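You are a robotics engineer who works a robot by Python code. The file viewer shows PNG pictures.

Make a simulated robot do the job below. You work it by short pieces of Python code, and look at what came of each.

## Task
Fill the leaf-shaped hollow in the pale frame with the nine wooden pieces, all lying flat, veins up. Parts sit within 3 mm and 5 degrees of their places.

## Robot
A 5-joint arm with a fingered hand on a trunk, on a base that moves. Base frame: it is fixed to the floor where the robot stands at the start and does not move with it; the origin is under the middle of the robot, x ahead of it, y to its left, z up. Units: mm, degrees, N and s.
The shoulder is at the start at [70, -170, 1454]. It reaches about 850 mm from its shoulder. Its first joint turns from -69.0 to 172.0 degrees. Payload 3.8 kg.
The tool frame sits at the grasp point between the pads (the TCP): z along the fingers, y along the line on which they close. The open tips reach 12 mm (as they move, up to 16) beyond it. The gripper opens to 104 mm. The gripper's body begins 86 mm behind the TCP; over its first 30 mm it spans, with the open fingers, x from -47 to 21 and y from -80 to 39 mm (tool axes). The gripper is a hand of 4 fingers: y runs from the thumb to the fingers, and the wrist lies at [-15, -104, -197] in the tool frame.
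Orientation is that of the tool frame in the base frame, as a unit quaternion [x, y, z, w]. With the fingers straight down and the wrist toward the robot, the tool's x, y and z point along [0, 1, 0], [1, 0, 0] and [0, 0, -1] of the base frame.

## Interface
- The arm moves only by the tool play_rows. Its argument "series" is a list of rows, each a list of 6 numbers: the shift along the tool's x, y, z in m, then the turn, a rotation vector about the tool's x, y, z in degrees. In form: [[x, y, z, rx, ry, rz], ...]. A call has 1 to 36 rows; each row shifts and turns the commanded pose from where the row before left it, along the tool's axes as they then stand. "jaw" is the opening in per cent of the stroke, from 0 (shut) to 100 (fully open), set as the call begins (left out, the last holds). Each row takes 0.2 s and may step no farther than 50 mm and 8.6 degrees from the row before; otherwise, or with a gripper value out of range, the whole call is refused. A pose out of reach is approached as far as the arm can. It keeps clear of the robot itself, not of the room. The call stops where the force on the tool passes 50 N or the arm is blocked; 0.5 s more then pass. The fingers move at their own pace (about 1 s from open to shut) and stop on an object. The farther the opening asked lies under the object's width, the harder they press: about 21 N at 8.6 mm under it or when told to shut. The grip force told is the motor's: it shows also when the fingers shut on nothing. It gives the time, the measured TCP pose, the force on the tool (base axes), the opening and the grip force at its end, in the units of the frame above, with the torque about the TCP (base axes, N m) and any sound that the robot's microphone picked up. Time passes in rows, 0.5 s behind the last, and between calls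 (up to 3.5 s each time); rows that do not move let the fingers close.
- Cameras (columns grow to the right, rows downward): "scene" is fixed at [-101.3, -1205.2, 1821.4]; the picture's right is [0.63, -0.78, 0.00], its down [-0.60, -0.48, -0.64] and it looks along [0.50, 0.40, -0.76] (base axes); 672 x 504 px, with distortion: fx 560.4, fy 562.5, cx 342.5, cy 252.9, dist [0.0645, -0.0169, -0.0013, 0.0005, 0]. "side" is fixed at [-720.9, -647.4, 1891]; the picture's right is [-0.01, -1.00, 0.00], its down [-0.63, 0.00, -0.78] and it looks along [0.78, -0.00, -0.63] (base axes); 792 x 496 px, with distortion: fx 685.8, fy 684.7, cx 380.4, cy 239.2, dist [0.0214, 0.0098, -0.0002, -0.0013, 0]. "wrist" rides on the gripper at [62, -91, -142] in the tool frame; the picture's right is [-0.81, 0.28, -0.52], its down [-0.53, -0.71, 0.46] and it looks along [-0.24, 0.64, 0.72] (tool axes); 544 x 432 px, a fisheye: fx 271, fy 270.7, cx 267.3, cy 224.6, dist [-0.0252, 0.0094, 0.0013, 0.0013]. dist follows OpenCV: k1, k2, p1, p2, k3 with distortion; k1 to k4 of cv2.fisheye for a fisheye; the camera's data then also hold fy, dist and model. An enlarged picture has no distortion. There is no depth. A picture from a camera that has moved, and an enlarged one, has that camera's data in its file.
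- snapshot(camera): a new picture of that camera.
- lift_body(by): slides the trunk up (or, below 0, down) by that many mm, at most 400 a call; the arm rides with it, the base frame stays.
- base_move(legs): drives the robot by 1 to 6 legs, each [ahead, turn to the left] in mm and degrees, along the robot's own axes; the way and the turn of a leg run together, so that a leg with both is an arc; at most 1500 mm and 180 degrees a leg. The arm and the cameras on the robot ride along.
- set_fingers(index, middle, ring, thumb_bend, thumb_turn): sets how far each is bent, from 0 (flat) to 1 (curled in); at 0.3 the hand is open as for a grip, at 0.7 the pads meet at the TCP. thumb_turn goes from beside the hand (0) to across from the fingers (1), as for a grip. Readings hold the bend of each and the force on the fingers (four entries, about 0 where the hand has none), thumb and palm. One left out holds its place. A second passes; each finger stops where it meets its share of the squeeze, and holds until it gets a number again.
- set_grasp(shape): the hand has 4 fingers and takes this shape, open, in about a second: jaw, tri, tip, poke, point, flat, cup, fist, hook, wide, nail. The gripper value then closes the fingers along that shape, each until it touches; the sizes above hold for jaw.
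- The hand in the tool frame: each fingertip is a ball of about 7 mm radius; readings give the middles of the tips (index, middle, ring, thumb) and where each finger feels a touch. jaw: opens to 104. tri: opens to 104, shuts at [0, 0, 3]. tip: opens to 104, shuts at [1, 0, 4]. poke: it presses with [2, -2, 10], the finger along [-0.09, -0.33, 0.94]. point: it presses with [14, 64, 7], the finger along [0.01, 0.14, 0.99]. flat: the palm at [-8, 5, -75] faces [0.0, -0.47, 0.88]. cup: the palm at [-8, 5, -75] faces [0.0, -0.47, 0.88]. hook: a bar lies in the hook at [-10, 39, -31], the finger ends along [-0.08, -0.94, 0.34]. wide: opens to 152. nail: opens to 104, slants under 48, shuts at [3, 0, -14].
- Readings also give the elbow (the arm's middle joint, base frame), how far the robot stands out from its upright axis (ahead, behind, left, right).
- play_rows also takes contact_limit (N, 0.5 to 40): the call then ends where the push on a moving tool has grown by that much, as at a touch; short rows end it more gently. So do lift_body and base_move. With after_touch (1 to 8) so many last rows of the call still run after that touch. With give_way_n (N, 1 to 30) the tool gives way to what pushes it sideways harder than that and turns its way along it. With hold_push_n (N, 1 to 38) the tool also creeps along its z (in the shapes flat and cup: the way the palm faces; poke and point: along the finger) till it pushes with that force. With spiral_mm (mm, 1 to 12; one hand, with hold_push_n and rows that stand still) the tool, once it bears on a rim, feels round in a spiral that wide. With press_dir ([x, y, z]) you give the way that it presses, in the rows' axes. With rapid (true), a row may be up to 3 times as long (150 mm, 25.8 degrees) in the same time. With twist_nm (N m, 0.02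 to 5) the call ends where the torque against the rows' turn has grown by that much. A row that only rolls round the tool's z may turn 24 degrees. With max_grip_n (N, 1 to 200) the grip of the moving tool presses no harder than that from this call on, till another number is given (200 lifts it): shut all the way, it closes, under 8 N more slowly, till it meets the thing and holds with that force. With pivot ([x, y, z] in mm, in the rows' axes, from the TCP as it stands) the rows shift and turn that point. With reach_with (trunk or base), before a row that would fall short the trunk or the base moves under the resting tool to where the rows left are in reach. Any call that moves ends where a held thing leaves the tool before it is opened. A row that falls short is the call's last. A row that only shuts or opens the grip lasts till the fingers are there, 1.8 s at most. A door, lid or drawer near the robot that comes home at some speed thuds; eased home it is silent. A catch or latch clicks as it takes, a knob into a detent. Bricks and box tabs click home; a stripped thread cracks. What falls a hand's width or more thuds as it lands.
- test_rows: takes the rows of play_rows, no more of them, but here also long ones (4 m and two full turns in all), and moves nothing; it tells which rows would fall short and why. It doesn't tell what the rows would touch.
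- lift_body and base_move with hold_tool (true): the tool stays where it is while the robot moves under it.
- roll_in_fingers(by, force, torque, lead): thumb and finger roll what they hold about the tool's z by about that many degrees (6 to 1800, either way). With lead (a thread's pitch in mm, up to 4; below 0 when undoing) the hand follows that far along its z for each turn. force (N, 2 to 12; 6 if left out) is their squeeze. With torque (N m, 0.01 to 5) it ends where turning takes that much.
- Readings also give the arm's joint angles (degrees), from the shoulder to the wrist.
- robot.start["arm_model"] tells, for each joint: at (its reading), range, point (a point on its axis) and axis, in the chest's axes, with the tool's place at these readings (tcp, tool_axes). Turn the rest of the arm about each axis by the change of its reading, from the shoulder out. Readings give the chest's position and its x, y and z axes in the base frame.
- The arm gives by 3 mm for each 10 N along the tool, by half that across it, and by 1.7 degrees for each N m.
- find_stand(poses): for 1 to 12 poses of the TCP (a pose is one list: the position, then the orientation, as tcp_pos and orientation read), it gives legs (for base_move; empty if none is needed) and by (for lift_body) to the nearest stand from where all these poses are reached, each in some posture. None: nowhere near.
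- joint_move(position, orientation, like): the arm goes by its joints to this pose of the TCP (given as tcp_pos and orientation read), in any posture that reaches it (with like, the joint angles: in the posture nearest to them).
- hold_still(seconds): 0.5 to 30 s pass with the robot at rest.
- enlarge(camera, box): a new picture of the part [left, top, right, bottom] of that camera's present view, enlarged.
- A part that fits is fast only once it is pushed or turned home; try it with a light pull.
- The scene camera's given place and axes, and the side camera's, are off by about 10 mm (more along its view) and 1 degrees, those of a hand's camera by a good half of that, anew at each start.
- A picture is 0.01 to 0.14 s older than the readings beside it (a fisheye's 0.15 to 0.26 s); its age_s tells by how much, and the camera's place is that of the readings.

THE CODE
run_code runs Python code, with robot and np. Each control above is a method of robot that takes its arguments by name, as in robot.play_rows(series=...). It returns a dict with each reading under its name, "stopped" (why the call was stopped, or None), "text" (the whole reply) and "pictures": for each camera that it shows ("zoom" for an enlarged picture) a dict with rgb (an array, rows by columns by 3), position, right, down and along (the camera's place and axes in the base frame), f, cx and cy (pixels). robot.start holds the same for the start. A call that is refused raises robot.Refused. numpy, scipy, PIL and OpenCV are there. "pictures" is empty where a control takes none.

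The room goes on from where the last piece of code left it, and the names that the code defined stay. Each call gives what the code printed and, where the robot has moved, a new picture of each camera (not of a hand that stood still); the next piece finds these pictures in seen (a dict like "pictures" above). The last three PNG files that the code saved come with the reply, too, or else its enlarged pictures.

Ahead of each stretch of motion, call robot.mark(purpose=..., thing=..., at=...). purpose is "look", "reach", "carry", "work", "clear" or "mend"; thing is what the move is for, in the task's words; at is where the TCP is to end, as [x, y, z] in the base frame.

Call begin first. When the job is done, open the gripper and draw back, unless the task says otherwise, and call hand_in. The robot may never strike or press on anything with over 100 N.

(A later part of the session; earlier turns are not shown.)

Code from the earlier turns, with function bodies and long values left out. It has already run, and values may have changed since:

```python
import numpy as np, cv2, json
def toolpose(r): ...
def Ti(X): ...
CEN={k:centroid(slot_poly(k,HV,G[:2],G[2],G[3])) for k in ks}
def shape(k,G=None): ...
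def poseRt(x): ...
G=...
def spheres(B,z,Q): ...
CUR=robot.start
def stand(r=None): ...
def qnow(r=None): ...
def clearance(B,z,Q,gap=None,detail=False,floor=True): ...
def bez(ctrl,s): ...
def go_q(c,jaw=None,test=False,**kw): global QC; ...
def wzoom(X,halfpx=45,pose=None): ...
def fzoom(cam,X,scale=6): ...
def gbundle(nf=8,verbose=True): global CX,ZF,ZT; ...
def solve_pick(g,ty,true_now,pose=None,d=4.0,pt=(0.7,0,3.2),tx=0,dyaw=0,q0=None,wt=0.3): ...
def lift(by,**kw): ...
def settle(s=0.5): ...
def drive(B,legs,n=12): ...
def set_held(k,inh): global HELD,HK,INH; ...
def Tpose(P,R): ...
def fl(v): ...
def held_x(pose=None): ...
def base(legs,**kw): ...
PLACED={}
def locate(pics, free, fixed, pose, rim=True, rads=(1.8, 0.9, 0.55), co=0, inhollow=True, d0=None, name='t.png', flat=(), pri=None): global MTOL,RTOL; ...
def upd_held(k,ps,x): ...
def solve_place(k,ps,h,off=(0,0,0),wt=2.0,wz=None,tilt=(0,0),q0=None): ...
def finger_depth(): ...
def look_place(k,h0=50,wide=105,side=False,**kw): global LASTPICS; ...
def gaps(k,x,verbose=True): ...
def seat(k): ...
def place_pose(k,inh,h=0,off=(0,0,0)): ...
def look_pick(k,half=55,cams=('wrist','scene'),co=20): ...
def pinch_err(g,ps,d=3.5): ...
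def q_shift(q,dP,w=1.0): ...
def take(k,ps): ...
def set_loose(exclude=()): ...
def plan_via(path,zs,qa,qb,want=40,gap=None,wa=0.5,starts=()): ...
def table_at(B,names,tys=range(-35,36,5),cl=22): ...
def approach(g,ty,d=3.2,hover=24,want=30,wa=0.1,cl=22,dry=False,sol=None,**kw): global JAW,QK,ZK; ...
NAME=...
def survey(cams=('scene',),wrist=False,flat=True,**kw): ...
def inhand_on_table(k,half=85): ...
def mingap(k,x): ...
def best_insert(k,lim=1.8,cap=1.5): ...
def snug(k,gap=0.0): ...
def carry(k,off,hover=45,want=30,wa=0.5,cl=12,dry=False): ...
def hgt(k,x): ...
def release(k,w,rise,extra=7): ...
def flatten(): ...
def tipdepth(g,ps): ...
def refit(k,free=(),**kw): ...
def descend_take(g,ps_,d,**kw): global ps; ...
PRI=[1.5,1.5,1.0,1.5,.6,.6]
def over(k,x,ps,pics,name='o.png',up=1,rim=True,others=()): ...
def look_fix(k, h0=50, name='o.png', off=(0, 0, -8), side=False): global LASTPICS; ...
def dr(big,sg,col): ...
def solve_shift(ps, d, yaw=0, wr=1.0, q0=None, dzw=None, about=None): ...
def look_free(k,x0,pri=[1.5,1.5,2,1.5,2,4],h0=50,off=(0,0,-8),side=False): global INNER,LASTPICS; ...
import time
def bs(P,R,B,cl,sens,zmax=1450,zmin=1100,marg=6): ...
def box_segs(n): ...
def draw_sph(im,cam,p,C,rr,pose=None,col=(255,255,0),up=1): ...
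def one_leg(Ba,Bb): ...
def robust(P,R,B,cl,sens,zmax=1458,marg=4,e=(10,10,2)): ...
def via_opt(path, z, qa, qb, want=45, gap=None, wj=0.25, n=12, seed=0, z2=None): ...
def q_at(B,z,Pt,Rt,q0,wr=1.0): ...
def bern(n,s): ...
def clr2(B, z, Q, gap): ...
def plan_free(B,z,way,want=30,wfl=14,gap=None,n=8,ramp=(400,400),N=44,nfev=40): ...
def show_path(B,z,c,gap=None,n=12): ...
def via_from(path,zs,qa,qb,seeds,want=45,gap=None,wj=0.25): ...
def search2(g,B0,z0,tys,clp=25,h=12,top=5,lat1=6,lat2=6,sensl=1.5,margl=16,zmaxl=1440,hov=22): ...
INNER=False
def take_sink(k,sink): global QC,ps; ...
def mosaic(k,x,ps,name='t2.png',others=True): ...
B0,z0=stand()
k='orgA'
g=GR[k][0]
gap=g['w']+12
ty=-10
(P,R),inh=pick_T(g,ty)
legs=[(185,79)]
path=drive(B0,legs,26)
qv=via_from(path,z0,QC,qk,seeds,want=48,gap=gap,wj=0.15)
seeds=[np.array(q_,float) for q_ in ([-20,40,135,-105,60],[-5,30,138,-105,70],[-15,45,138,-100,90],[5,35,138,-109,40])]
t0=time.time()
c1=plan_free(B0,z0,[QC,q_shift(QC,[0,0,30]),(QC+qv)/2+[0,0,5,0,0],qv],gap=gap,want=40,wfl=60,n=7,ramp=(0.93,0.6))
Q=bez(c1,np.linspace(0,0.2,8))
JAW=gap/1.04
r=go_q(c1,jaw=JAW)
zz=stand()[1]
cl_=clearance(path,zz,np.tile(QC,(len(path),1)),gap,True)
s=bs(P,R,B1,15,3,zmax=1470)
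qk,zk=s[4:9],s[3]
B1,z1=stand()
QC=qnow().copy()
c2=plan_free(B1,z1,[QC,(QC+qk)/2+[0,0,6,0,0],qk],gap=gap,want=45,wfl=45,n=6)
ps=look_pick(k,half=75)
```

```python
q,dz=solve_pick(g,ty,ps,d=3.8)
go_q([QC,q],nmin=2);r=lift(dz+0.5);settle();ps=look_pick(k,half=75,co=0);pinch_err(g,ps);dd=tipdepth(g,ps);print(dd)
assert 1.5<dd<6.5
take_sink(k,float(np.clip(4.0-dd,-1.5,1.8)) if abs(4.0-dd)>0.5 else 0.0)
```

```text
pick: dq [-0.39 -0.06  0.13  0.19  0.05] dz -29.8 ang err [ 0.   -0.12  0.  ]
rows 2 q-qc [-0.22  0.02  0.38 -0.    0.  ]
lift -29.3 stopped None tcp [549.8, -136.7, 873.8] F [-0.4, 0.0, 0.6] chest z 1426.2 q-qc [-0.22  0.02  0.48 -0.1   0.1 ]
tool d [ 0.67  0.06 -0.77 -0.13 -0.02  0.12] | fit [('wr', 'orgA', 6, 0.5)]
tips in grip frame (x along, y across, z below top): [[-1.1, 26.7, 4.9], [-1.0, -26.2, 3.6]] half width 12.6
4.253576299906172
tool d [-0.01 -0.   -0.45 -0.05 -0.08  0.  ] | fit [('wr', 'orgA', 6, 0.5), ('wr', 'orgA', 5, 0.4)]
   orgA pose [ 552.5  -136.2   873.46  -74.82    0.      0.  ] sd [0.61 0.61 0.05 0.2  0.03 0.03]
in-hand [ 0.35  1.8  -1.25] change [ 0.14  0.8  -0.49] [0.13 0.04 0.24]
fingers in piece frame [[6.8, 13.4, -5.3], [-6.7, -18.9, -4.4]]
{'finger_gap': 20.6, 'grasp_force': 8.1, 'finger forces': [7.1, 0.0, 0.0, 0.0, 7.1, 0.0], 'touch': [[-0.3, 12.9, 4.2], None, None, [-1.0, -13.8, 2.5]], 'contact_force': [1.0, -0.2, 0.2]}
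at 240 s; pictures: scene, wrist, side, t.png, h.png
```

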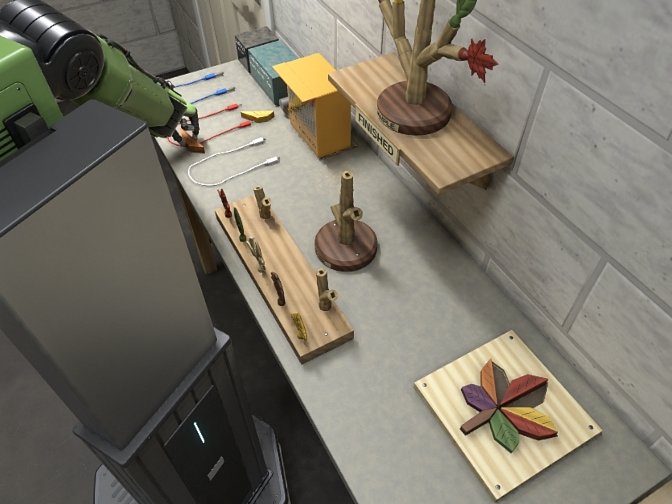

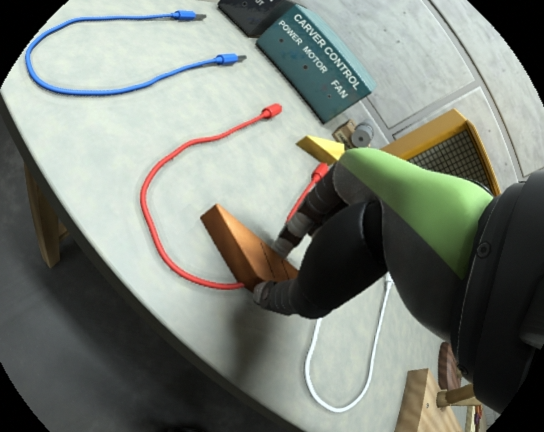

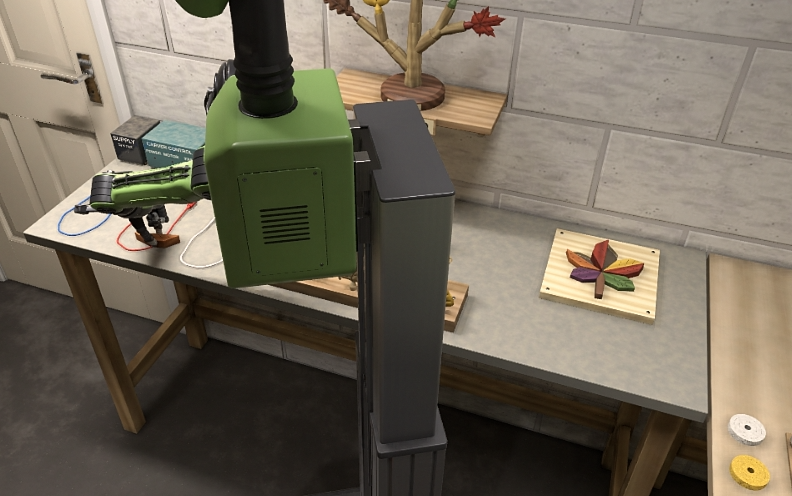

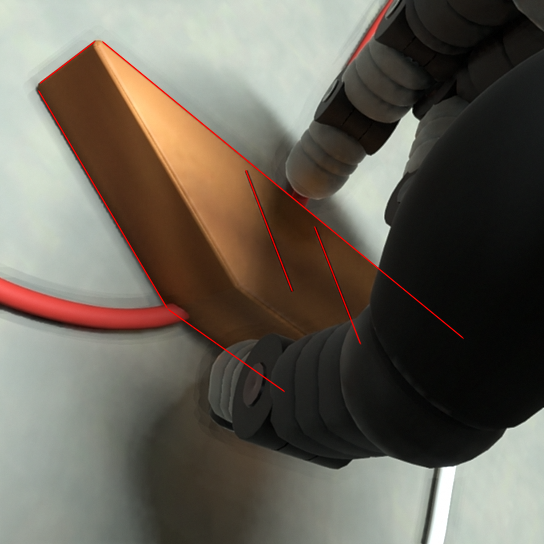

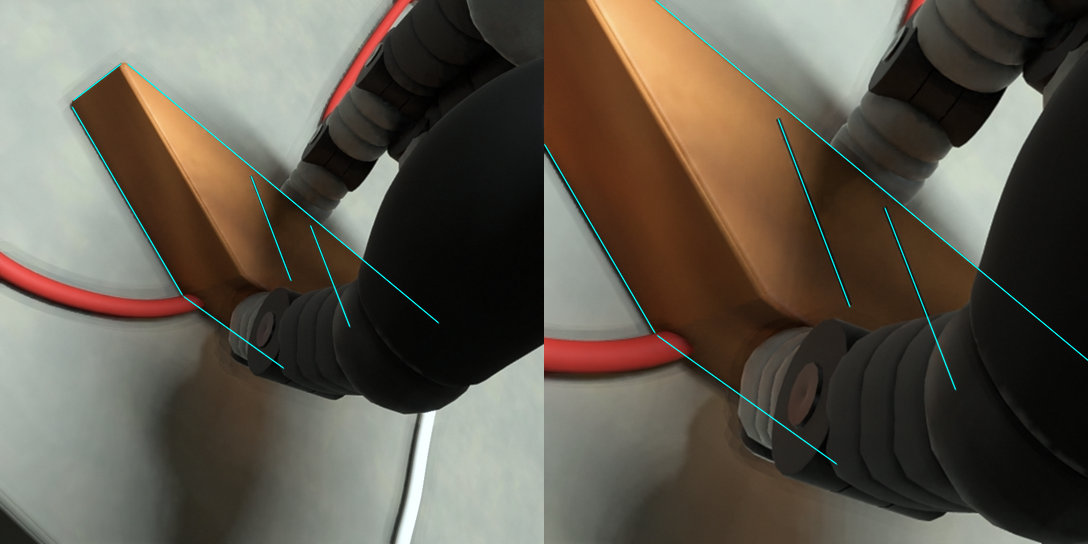

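```python
QC=qnow().copy();set_loose();B1,z1=stand();gp=CUR['finger_gap'];Pl,Rl=Tpose(*place_pose(k,INH,14));best=[]
for a2 in range(-280,-159,20):
    for t2 in range(-70,-38,3):
        B2=drive(B1,[(a2,t2)],1)[-1]
        if B2[1]<-790 or B2[0]>280: continue
        s2=bs(Pl,Rl,B2,10,1.8,marg=9,zmax=1445)
        if s2 is not None: best.append((0.3*np.hypot(a2,5*t2)+100*s2[10]-3*min(s2[9],25),a2,t2,s2))
best.sort(key=lambda b:b[0])
for b_ in best[:8]: print(b_[1:3],b_[3],robust(Pl,Rl,b_[3][:3],10,2.4,e=(6,6,1.2)))
```

```text
(-260, -49) [ 251.13 -783.43   71.41 1441.7   -53.73   56.63   43.05   50.59   36.38   12.27    0.88    5.09   36.69] (9, (1433, 1451))
(-260, -52) [ 244.48 -783.05   68.41 1429.84  -54.66   60.53   47.22   48.4    37.85   11.34    0.85    4.85   36.69] (9, (1421, 1439))
(-240, -46) [ 255.3  -764.28   74.41 1442.19  -52.53   52.7    33.87   57.61   34.85   13.47    1.02    5.54   36.69] (9, (1433, 1451))
(-240, -49) [ 249.13 -764.14   71.41 1433.51  -53.75   56.3    38.9    54.75   36.05   12.25    0.97    5.32   36.69] (9, (1424, 1443))
(-240, -52) [ 243.   -763.78   68.41 1423.26  -54.71   60.06   43.29   52.36   37.38   11.29    0.93    5.09   36.69] (9, (1414, 1432))
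(-260, -55) [ 237.87 -782.43   65.41 1416.87  -55.35   64.56   50.87   46.59   39.44   10.65    0.84    4.61   36.69] (9, (1408, 1426))
(-240, -55) [ 236.89 -763.22   65.41 1411.71  -55.44   63.95   47.14   50.37   38.82   10.56    0.91    4.86   36.69] (9, (1402, 1421))
(-220, -49) [ 247.14 -744.84   71.41 1423.09  -53.77   56.09   34.51   59.14   35.83   12.23    1.08    5.62   36.69] (9, (1413, 1433))
at 240 s; pictures: none, as the robot has not moved
```

```python
legs=[(-232,-49)];path=drive(B1,legs,22);B2=path[-1];s2=bs(Pl,Rl,B2,10,2);zc=1468;t0=time.time()
seeds=[np.array(q_,float) for q_ in ([-6,30,130,-105,50],[-20,40,125,-80,50],[0,35,110,-95,60])]
qv=via_from(path,zc,QC,s2[4:9],seeds,want=52,gap=gp,wj=0.25);print(time.time()-t0)
c1=plan_free(B1,zc,[QC,(QC+qv)/2,qv],gap=gp,want=45,wfl=50,n=6);show_path(B1,zc,c1,gp,8)
c2=plan_free(B2,zc,[qv,np.array([-35,50,120,-60,45.]),np.array([-58,60,80,10,40.]),s2[4:9]],gap=gp,want=45,wfl=50,n=7);show_path(B2,zc,c2,gp,12)
```

```text
1420 [ -26.99   42.07  138.   -104.09   72.59] tcp start [ 398.06 -112.75 1060.66] end [ 678.64 -611.44 1060.66] [(52, 'leaves', 30, 10), (52, 'trunk', 13, 17), (53, 'b1', 33, 21)]
1420 [ -25.9    42.04  138.   -106.1    66.24] tcp start [ 403.4  -113.7  1064.44] end [ 681.43 -616.09 1064.44] [(52, 'leaves', 30, 10), (52, 'trunk', 13, 18), (56, 'b1', 33, 20)]
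9.770100116729736
free path: len 286 [('leaves', 144, 71), ('p_yelA', 147, 0), ('rack', 178, 54), ('trunk', 178, 79), ('b3', 183, 39)] floor 47
    [561.  71. 915.] [ 14.  38.  52. -80.  88.] p_yelA 147 floor 41
    [542.  55. 933.] [  7.  38.  66. -87.  86.] leaves 165 floor 57
    [520.  32. 949.] [ -0.  39.  80. -92.  83.] leaves 157 floor 72
    [496.   6. 968.] [ -6.  39.  93. -96.  81.] leaves 155 floor 91
    [471. -22. 988.] [-12.  40. 105. -99.  79.] leaves 158 floor 115
    [ 447.  -51. 1011.] [ -18.   41.  117. -101.   77.] leaves 152 floor 139
    [ 422.  -81. 1035.] [ -22.   42.  128. -103.   75.] leaves 144 floor 165
    [ 398. -113. 1061.] [ -27.   42.  138. -104.   73.] leaves 146 floor 192
free path: len 462 [('p_redB', 25, 79), ('p_yelB', 28, 79), ('p_redA', 29, 79), ('p_orgB', 30, 79), ('p_stem', 31, 79)] floor 50
    [ 679. -611. 1061.] [ -27.   42.  138. -104.   73.] b1 58 floor 185
    [ 705. -626. 1032.] [-34.  48. 132. -89.  69.] b1 47 floor 153
    [ 732. -642. 1003.] [-41.  55. 126. -74.  65.] b1 59 floor 121
    [ 758. -660.  978.] [-47.  61. 118. -57.  62.] b2 72 floor 94
    [ 782. -678.  957.] [-52.  66. 109. -40.  58.] shelf 73 floor 72
    [ 805. -698.  942.] [-56.  71. 100. -23.  55.] shelf 75 floor 59
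    [ 825. -722.  935.] [-59.  73.  91.  -5.  52.] wall 87 floor 55
    [ 842. -753.  936.] [-61.  74.  81.  12.  49.] p_orgB 69 floor 56
    [ 857. -791.  943.] [-62.  73.  70.  27.  45.] p_orgB 48 floor 50
    [ 867. -836.  951.] [-61.  70.  60.  41.  42.] p_orgB 46 floor 55
    [ 870. -889.  953.] [-59.  64.  49.  51.  39.] p_redB 42 floor 58
    [ 862. -942.  937.] [-54.  56.  37.  56.  36.] p_redB 25 floor 44
at 240 s; pictures: none, as the robot has not moved
```

```python
robot.mark(purpose='carry',thing=NAME[k],at=fl(place_pose(k,INH,14)[0]))
lift(zc-z1);r=go_q(c1);print(r['finger_gap']);assert r['finger_gap']>16 and not r['stopped']
QC=qnow().copy();B1,z1=stand();path=drive(B1,legs,22);cl_=clearance(path,z1,np.tile(QC,(len(path),1)),gp,True);print(z1,cl_);assert cl_[0][0]>38
base(legs);B2,z2=stand();QC=qnow().copy();off=best_insert(k)
s2=bs(*Tpose(*place_pose(k,INH,14,off)),B2,10,2.2);print(s2,'hover h',z2-s2[3]+14)
c2=plan_free(B2,z2,[QC,np.array([-35,50,120,-60,55.]),np.array([-52,58,80,10,42.]),s2[4:9]],gap=gp,want=45,wfl=70,n=7);show_path(B2,z2,c2,gp,12)
```

```text
lift 41.8 stopped None tcp [550.4, -135.7, 913.2] F [-0.9, 0.6, -0.8] chest z 1466.4 q-qc [ 0.   0.   0.1 -0.1  0. ]
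rows 12 q-qc [ 0.49 -0.07  0.1  -0.51 -0.09]
20.7
1466.4 [(51, 'trunk', 13, 18), (52, 'leaves', 30, 10), (53, 'b1', 33, 21)]
base: stopped None stand [ 250.56 -758.84   71.5 ] 1466.7 gap 20.7 clock 247.3 q-qc [ 0.1 -0.1  0.  -0.1 -0.1]
insert at [ 0.46  0.61 -0.06]  gaps orgA {'frame': [1.06, 1.15], 'notch': [2.94, 1.44], 'redB': 0.72, 'yelB': 0.85, 'redA': 2.59}
[ 250.56 -758.84   71.5  1433.05  -53.71   55.93   37.94   55.61   35.8    12.29    0.98    5.38   36.79] hover h 47.64538248982717
free path: len 466 [('p_redB', 20, 79), ('p_yelB', 24, 79), ('p_redA', 24, 79), ('p_orgB', 25, 79), ('p_stem', 27, 79)] floor 63
    [ 681. -611. 1061.] [ -26.   42.  138. -105.   72.] b1 60 floor 186
    [ 699. -625. 1048.] [-33.  48. 136. -96.  77.] b1 59 floor 172
    [ 714. -644. 1037.] [-41.  56. 134. -87.  77.] b1 60 floor 158
    [ 724. -655. 1017.] [-48.  63. 130. -72.  72.] b2 54 floor 134
    [ 733. -661.  988.] [-54.  70. 122. -51.  62.] b2 42 floor 104
    [ 742. -667.  960.] [-59.  74. 112. -26.  49.] b2 55 floor 79
    [ 757. -680.  948.] [-61.  76.  99.   3.  35.] rack 70 floor 70
    [ 778. -708.  955.] [-62.  75.  84.  30.  23.] shelf 98 floor 77
    [ 802. -755.  972.] [-62.  72.  69.  52.  16.] wall 62 floor 78
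    [ 824. -818.  981.] [-61.  68.  56.  65.  16.] wall 44 floor 85
    [ 843. -887.  970.] [-59.  62.  45.  67.  23.] wall 53 floor 76
    [ 862. -942.  932.] [-54.  56.  38.  56.  36.] p_redB 20 floor 39
at 247 s; pictures: scene, wrist, side
```

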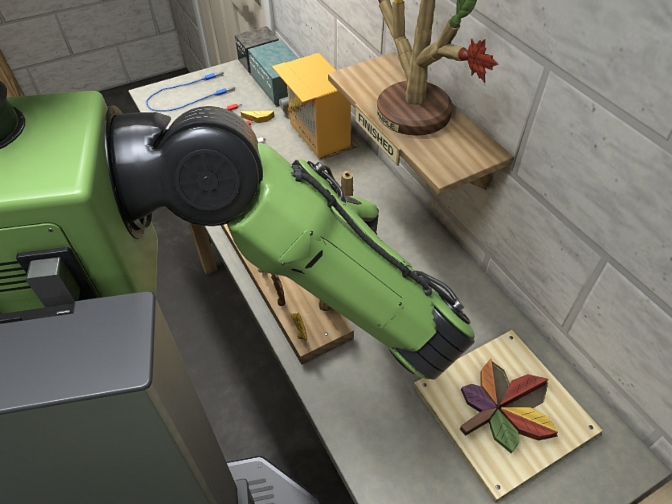

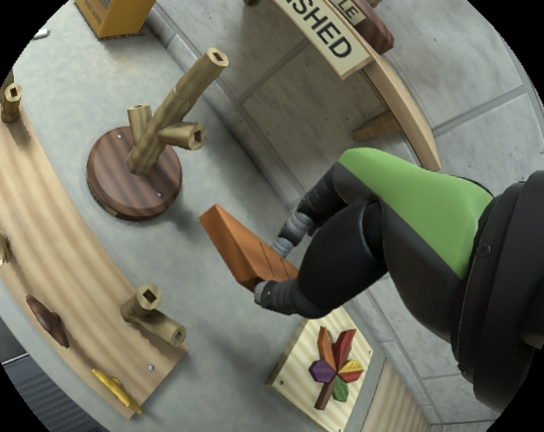

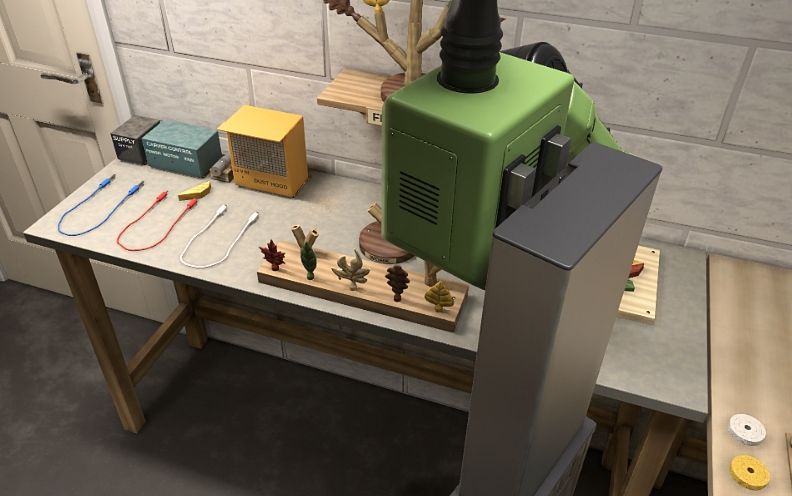

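```python
c2=plan_free(B2,z2,[QC,np.array([-35,50,120,-60,55.]),np.array([-58,60,80,10,42.]),s2[4:9]],gap=gp,want=42,wfl=46,n=6);show_path(B2,z2,c2,gp,12)
Q=bez(c2,np.linspace(0,0.9,50));assert clearance(B2,z2,Q,gp).min()>28
go_q(c2);settle();ps,x=look_place(k,55,pri=[2,2,1.5,3,2,2],co=14,side=False,name=None);gaps(k,x);print(finger_depth(),CUR['finger_gap'],CUR['touch']);mosaic(k,x,ps)
```

```text
free path: len 465 [('p_redB', 20, 79), ('p_yelB', 24, 79), ('p_redA', 24, 79), ('p_orgB', 25, 79), ('p_stem', 27, 79)] floor 46
    [ 681. -611. 1061.] [ -26.   42.  138. -105.   72.] b1 60 floor 186
    [ 709. -628. 1029.] [-34.  48. 132. -89.  69.] b1 49 floor 150
    [ 736. -644.  999.] [-41.  55. 125. -72.  65.] b2 62 floor 117
    [ 763. -661.  972.] [-47.  61. 117. -55.  62.] b2 77 floor 88
    [ 787. -680.  951.] [-52.  66. 108. -37.  59.] shelf 73 floor 68
    [ 810. -701.  937.] [-56.  70.  98. -19.  55.] shelf 78 floor 56
    [ 830. -729.  932.] [-59.  73.  88.  -1.  52.] wall 82 floor 54
    [ 848. -764.  934.] [-61.  73.  78.  15.  49.] p_orgB 59 floor 49
    [ 863. -807.  942.] [-62.  72.  68.  30.  45.] p_orgB 42 floor 46
    [ 871. -856.  949.] [-62.  68.  57.  42.  42.] p_orgB 42 floor 52
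    [ 871. -905.  949.] [-59.  63.  47.  51.  39.] p_redB 36 floor 54
    [ 862. -942.  932.] [-54.  56.  38.  56.  36.] p_redB 20 floor 39
rows 21 q-qc [ 0.01 -0.03  0.16 -0.21 -0.1 ]
tool d [-0.94  0.28  0.35  0.06 -0.03  0.04] | fit [('wr', 'orgA', 5, 1.3), ('wr', 'rim', 3, 1.5), ('wr', 'redB', 1, 1.3), ('wr', 'yelB', 1, 0.9), ('wr', 'orgA', 6, 2.3), ('wr', 'rim', 7, 1.6), ('wr', 'purple', 11, 1.0), ('wr', 'green', 11, 1.5), ('wr', 'redB', 1, 1.2), ('wr', 'orgB', 7, 1.1), ('wr', 'stem', 2, 1.6), ('wr', 'yelB', 6, 2.4), ('wr', 'redA', 5, 1.0), ('sc', 'orgA', 6, 1.7)]
   orgA vs slot [-0.54  2.56 46.21  0.41 -1.79  0.54] sd [0.11 0.1  0.16 0.15 0.22 0.21]
in-hand [ 0.62  2.45 -1.01] change [0.27 0.65 0.24] [ 1.69 -0.09 -0.77]
  gaps orgA {'frame': [2.42, 2.02], 'notch': [4.66, 2.0], 'redB': -0.37, 'yelB': 0.27, 'redA': 1.8}
[[  6.9   12.76  -4.62]
 [ -6.09 -19.33  -4.59]] 20.7 [[0.5, 12.6, 3.9], None, None, [-0.5, -12.3, 3.3]]
at 252 s; pictures: scene, wrist, side, t2.png
```

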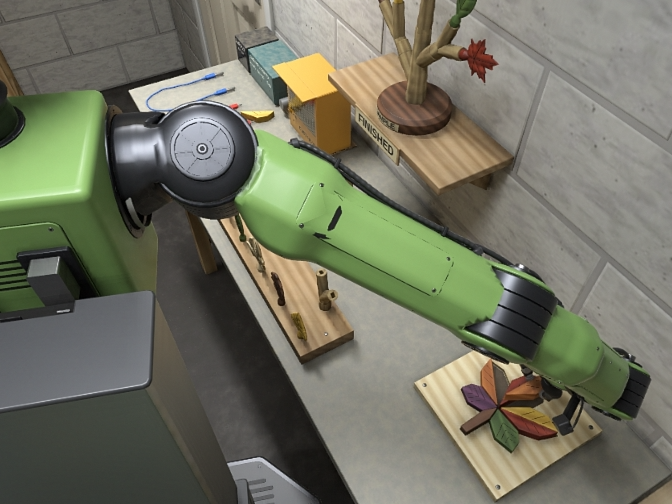

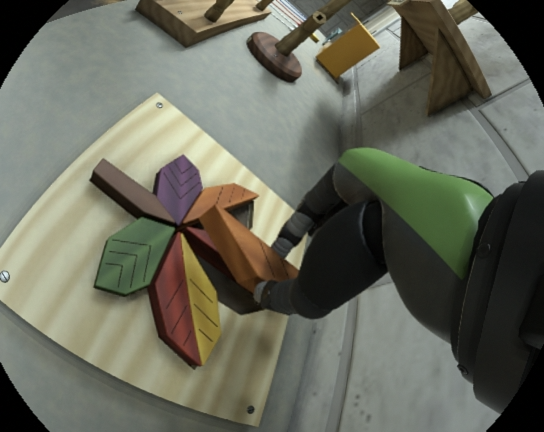

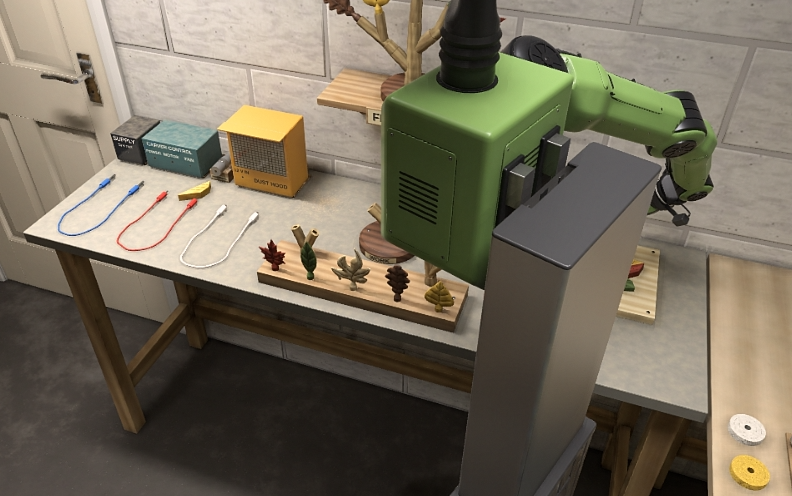

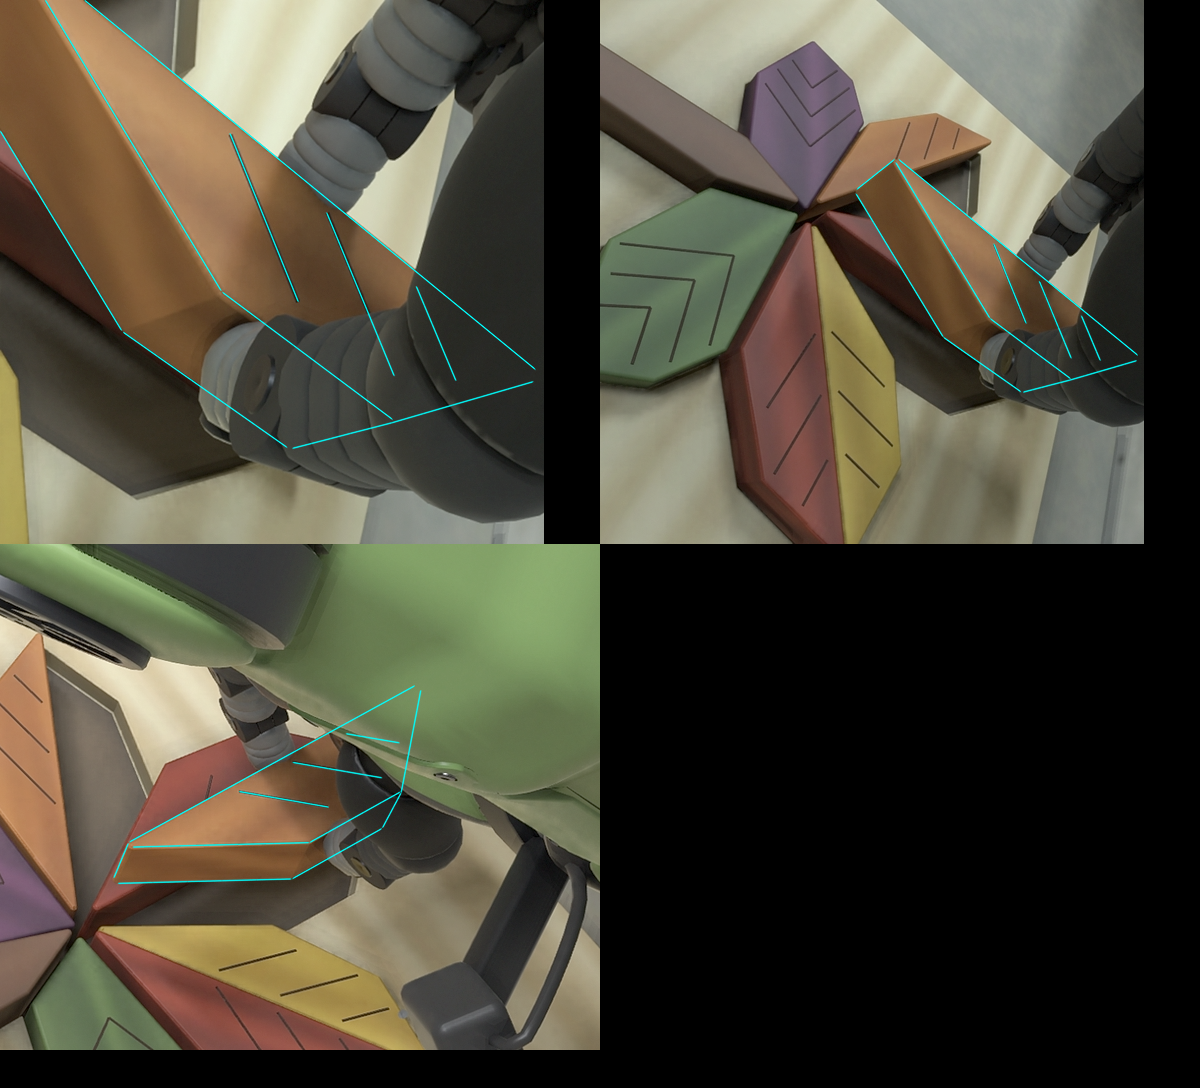

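```python
off=np.array([1.2,0.1,0.0]);gaps(k,seat(k)+[*off[:2],0,off[2],0,0])
q,dz=solve_place(k,ps,27,off=off,wt=3)
go_q([QC,q],nmin=3);r=lift(dz);settle();ps,x=look_place(k,55,pri=PRI,name=None);gaps(k,x);print(finger_depth(),CUR['finger_gap'],CUR['touch'],CUR['contact_force']);mosaic(k,x,ps)
```

```text
gaps orgA {'frame': [0.4, 0.45], 'notch': [2.1, 1.54], 'redB': 0.86, 'yelB': 1.03, 'redA': 3.13}
place: dq [ 1.52 -0.44 -3.4   3.76  0.32] dz -25.0 left [-0.    0.    0.   -0.   -0.01  0.  ] h after rows 52.0
rows 3 q-qc [-0.01  0.01  0.16 -0.28  0.08]
lift -25.0 stopped None tcp [465.3, -1189.1, 912.9] F [0.4, -0.1, -1.0] chest z 1442.9 q-qc [ 0.09 -0.09  0.16 -0.48 -0.02]
tool d [-0.93 -0.99 -0.59  0.01 -0.08  0.04] | fit [('wr', 'orgA', 5, 1.3), ('wr', 'rim', 3, 1.1), ('wr', 'redB', 2, 0.5), ('wr', 'yelB', 4, 1.7), ('wr', 'orgA', 6, 1.8), ('wr', 'rim', 8, 1.8), ('wr', 'purple', 11, 0.9), ('wr', 'green', 10, 1.7), ('wr', 'redB', 2, 1.1), ('wr', 'orgB', 8, 1.3), ('wr', 'stem', 2, 1.6), ('wr', 'yelB', 6, 2.4), ('wr', 'redA', 4, 0.4), ('sc', 'orgA', 5, 1.2)]
   orgA vs slot [ 1.3   1.06 27.27 -1.37 -0.18  0.59] sd [0.11 0.1  0.14 0.15 0.21 0.2 ]
in-hand [ 1.35  2.68 -1.15] change [ 0.73  0.24 -0.14] [0.61 0.53 1.05]
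  gaps orgA {'frame': [0.21, 1.15], 'notch': [2.49, 2.28], 'redB': -1.18, 'yelB': 2.16}
[[  7.31  12.42  -4.51]
 [ -5.48 -19.67  -4.31]] 20.7 [[1.1, 12.7, 3.7], None, None, [-0.1, -12.2, 2.2]] [-0.5, 0.3, -0.1]
at 255 s; pictures: scene, wrist, side, t2.png
```

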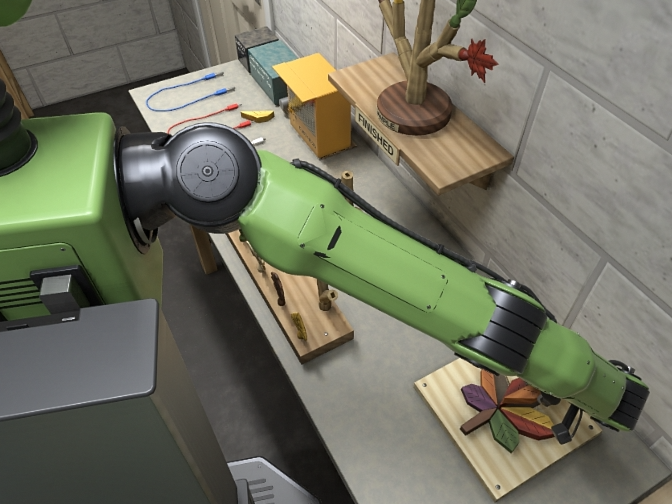

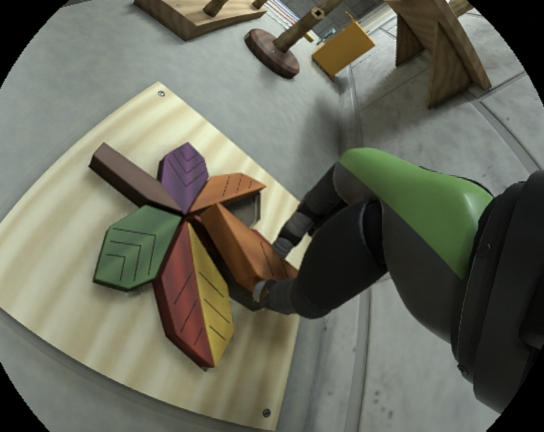

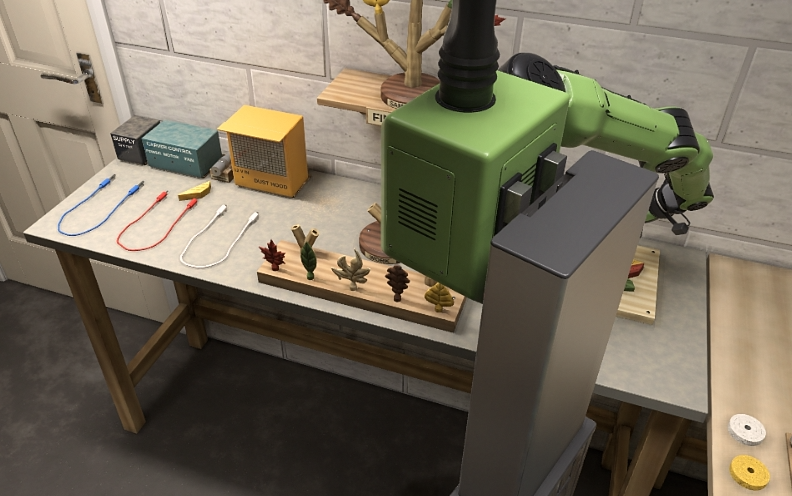

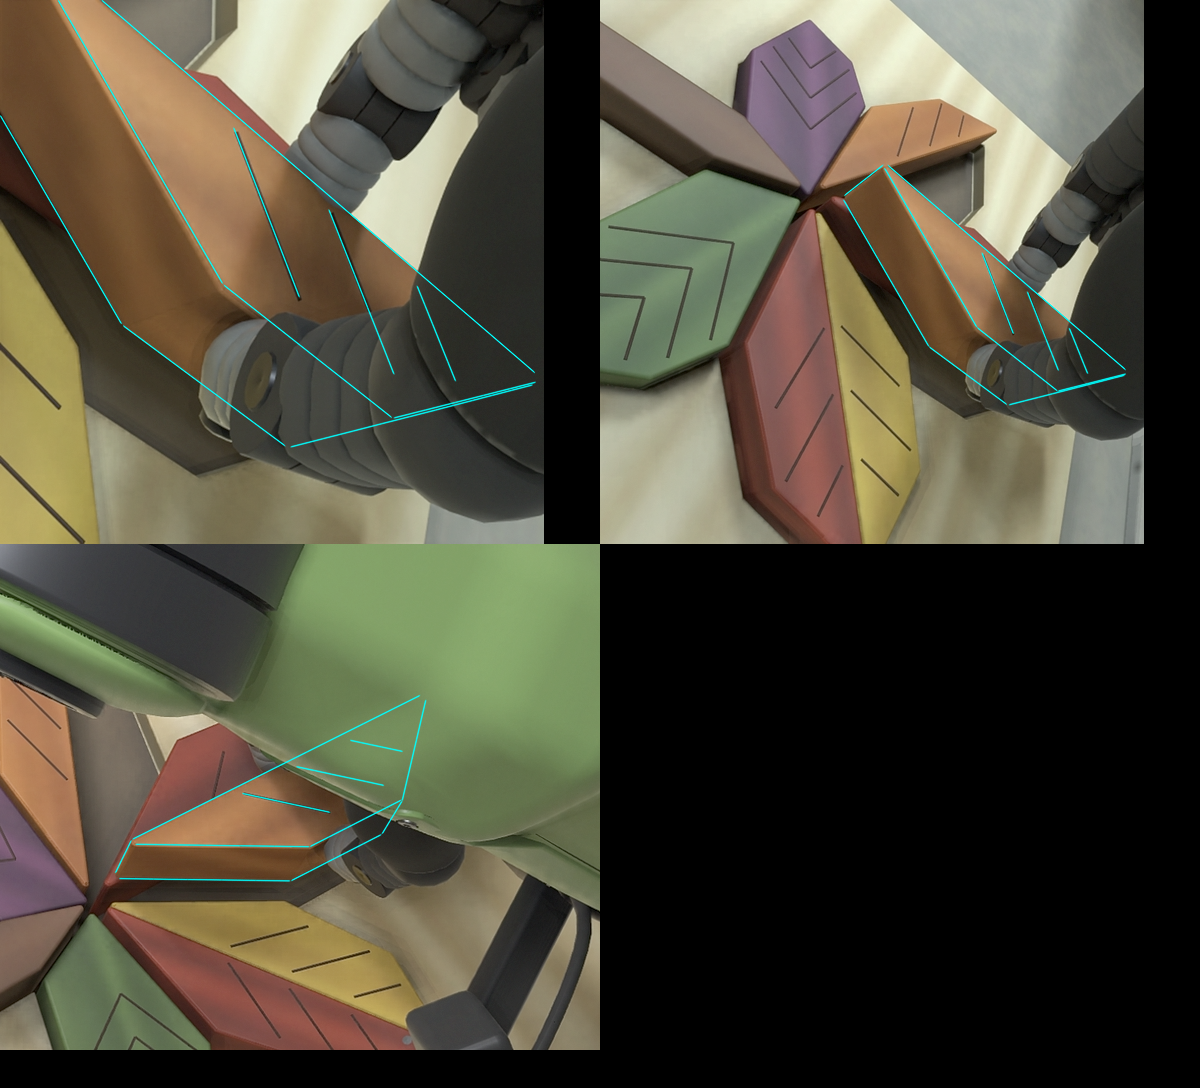

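```python
def look2(k,x0=None,pri=PRI,side=False,wc=(0,0,-8),hw=72,show_=True,scene=True):
    global INNER,LASTPICS
    pose=toolpose(CUR);x0=held_x() if x0 is None else x0;R_,t_=poseRt(x0);V=shape(k);inner=t_+R_[:,:2]@V[np.argmin(np.linalg.norm(V+CEN[k]-G[:2],axis=1))]
    pics=[('wrist',wzoom((x0[:3]*0.6+inner*0.4)+wc,hw)),('wrist',wzoom((np.r_[G[:2],ZF]+x0[:3])/2,105))]
    if scene: pics.append(('scene',fzoom('scene',x0[:3]-[0,0,8])))
    if side: pics.append(('side',fzoom('side',x0[:3]-[0,0,8])))
    LASTPICS=pics;INNER=True
    try: p2,ob=locate(pics,{k:x0},{a:b for a,b in PLACED.items() if a!=k},pose,pri=pri,name=None)
    finally: INNER=False
    gaps(k,ob[k])
    if show_: mosaic(k,ob[k],p2)
    return p2,ob[k]
pa,xa=look2(k,x,scene=False,show_=False,pri=[2,2,2,2,2,2])
pb,xb=look2(k,x,pri=[2,2,2,2,2,2])
```

```text
tool d [-0.96 -1.07 -0.49 -0.   -0.07  0.03] | fit [('wr', 'orgA', 7, 0.8), ('wr', 'rim', 4, 1.1), ('wr', 'purple', 3, 1.0), ('wr', 'green', 2, 1.5), ('wr', 'redB', 3, 0.6), ('wr', 'orgB', 10, 1.1), ('wr', 'stem', 1, 2.2), ('wr', 'yelB', 4, 2.5), ('wr', 'redA', 5, 1.3), ('wr', 'orgA', 7, 0.8), ('wr', 'rim', 8, 1.5), ('wr', 'purple', 11, 1.0), ('wr', 'green', 12, 1.6), ('wr', 'redB', 2, 0.9), ('wr', 'orgB', 8, 1.2), ('wr', 'stem', 4, 1.2), ('wr', 'yelB', 6, 2.6), ('wr', 'redA', 7, 0.8)]
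   orgA vs slot [ 0.74  0.31 28.1  -0.99  0.55  0.73] sd [0.15 0.17 0.2  0.33 0.4  0.29]
  gaps orgA {'frame': [0.26, 0.94], 'notch': [3.03, 1.52], 'redB': -0.14, 'yelB': 1.37, 'redA': 3.32}
tool d [-0.93 -1.01 -0.55 -0.01 -0.08  0.03] | fit [('wr', 'orgA', 7, 1.0), ('wr', 'rim', 4, 1.0), ('wr', 'purple', 3, 1.0), ('wr', 'green', 2, 1.6), ('wr', 'redB', 2, 0.4), ('wr', 'orgB', 10, 1.0), ('wr', 'stem', 2, 1.5), ('wr', 'yelB', 4, 2.3), ('wr', 'redA', 5, 1.2), ('wr', 'orgA', 7, 1.5), ('wr', 'rim', 7, 1.6), ('wr', 'purple', 11, 1.0), ('wr', 'green', 12, 1.5), ('wr', 'redB', 2, 1.8), ('wr', 'orgB', 8, 1.4), ('wr', 'stem', 4, 1.2), ('wr', 'yelB', 6, 2.5), ('wr', 'redA', 7, 0.8), ('sc', 'orgA', 6, 1.2)]
   orgA vs slot [ 1.34  1.12 27.2  -1.31 -0.38  0.86] sd [0.1  0.09 0.14 0.15 0.21 0.19]
  gaps orgA {'frame': [0.26, 1.16], 'notch': [2.54, 2.22], 'redB': -1.08, 'yelB': 2.1}
at 255 s; pictures: t2.png
```

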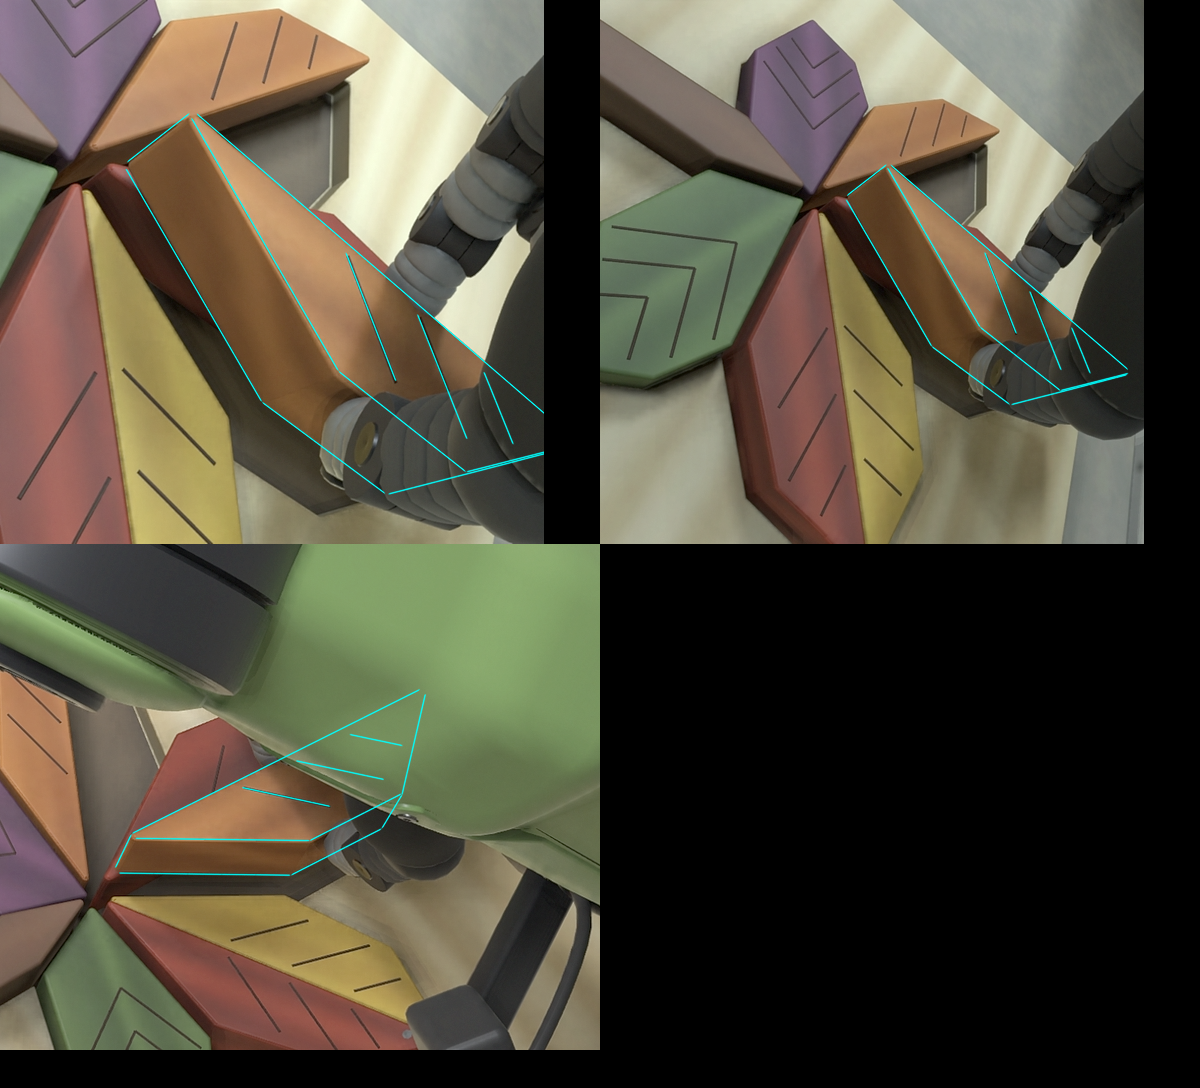

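```python
ps=pb;upd_held(k,pb,xb);x=xb
off=np.array([2.0,-0.1,-0.1]);gaps(k,seat(k)+[*off[:2],0,off[2],0,0])
q,dz=solve_place(k,ps,16.5,off=off,wt=1,wz=0.05)
go_q([QC,q],nmin=3);settle();ps,x=look2(k,show_=False);upd_held(k,ps,x);gp_=gaps(k,x,False)
if gp_.get('redB',9)>0.3 and gp_.get('yelB',9)>0.3:
    r=lift(-(hgt(k,x)-16),contact_limit=2);settle();ps,x=look2(k);upd_held(k,ps,x)
else: mosaic(k,x,ps)
print(finger_depth(),CUR['finger_gap'],CUR['touch'],CUR['contact_force'])
```

```text
in-hand [ 1.36  2.77 -1.04] change [0.01 0.09 0.12] [ 0.26  0.18 -0.12]
  gaps orgA {'frame': [-0.1, 0.01], 'notch': [1.29, 2.03], 'redB': 0.74, 'yelB': 1.61}
place: dq [ 0.45 -0.1  -1.25  1.69 -1.4 ] dz -13.6 left [-0.    0.    0.   -0.   -0.17 -0.07] h after rows 30.1
rows 3 q-qc [ 0.14  0.01 -0.39  0.54  0.28]
tool d [-0.95 -0.42 -0.49  0.02 -0.08 -0.04] | fit [('wr', 'orgA', 7, 1.2), ('wr', 'rim', 4, 1.1), ('wr', 'purple', 3, 0.9), ('wr', 'green', 2, 1.4), ('wr', 'redB', 2, 0.5), ('wr', 'orgB', 10, 1.1), ('wr', 'stem', 2, 1.5), ('wr', 'yelB', 4, 2.7), ('wr', 'redA', 5, 1.2), ('wr', 'orgA', 7, 1.6), ('wr', 'rim', 8, 1.6), ('wr', 'purple', 11, 1.1), ('wr', 'green', 11, 1.7), ('wr', 'redB', 2, 0.8), ('wr', 'orgB', 10, 1.3), ('wr', 'stem', 4, 1.2), ('wr', 'yelB', 6, 2.4), ('wr', 'redA', 7, 0.8), ('sc', 'orgA', 6, 1.0)]
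   orgA vs slot [ 2.39 -1.22 30.05  0.05  0.03 -0.16] sd [0.1  0.09 0.13 0.14 0.19 0.18]
  gaps orgA {'frame': [-1.21, -1.16], 'notch': [1.17, 1.64], 'redB': 1.54, 'yelB': 1.1}
in-hand [ 1.27  2.9  -0.89] change [-0.09  0.13  0.15] [-0.05 -0.1   0.03]
lift -14.1 stopped None tcp [465.8, -1192.3, 902.1] F [1.9, 0.1, -1.2] chest z 1429.9 q-qc [ 0.34 -0.29 -0.09 -0.36 -0.32]
tool d [-0.92  0.2  -0.52  0.02 -0.04  0.02] | fit [('wr', 'orgA', 6, 1.2), ('wr', 'rim', 3, 0.8), ('wr', 'purple', 2, 0.6), ('wr', 'green', 2, 1.8), ('wr', 'redB', 4, 0.8), ('wr', 'orgB', 8, 1.0), ('wr', 'stem', 2, 1.7), ('wr', 'yelB', 4, 2.7), ('wr', 'redA', 6, 1.2), ('wr', 'orgA', 6, 1.4), ('wr', 'rim', 7, 1.3), ('wr', 'purple', 11, 1.0), ('wr', 'green', 11, 1.7), ('wr', 'redB', 4, 1.2), ('wr', 'orgB', 8, 1.2), ('wr', 'stem', 4, 1.2), ('wr', 'yelB', 6, 2.2), ('wr', 'redA', 7, 0.8), ('sc', 'orgA', 4, 0.8)]
   orgA vs slot [ 1.48 -2.06 17.27  0.63  0.57 -1.23] sd [0.11 0.1  0.13 0.18 0.25 0.25]
  gaps orgA {'frame': [-1.57, -1.53], 'notch': [1.56, 0.81], 'redB': 1.82, 'yelB': -0.22, 'redA': 2.95}
in-hand [ 0.91  1.45 -1.67] change [-0.36 -1.45 -0.78] [-1.17 -0.42 -0.6 ]
[[  7.84  13.41  -4.01]
 [ -6.15 -19.53  -5.13]] 21.9 [[-0.1, 12.6, 2.4], None, None, [-0.1, -13.2, 3.2]] [0.6, 0.1, -0.7]
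at 258 s; pictures: scene, wrist, side, t2.png
```

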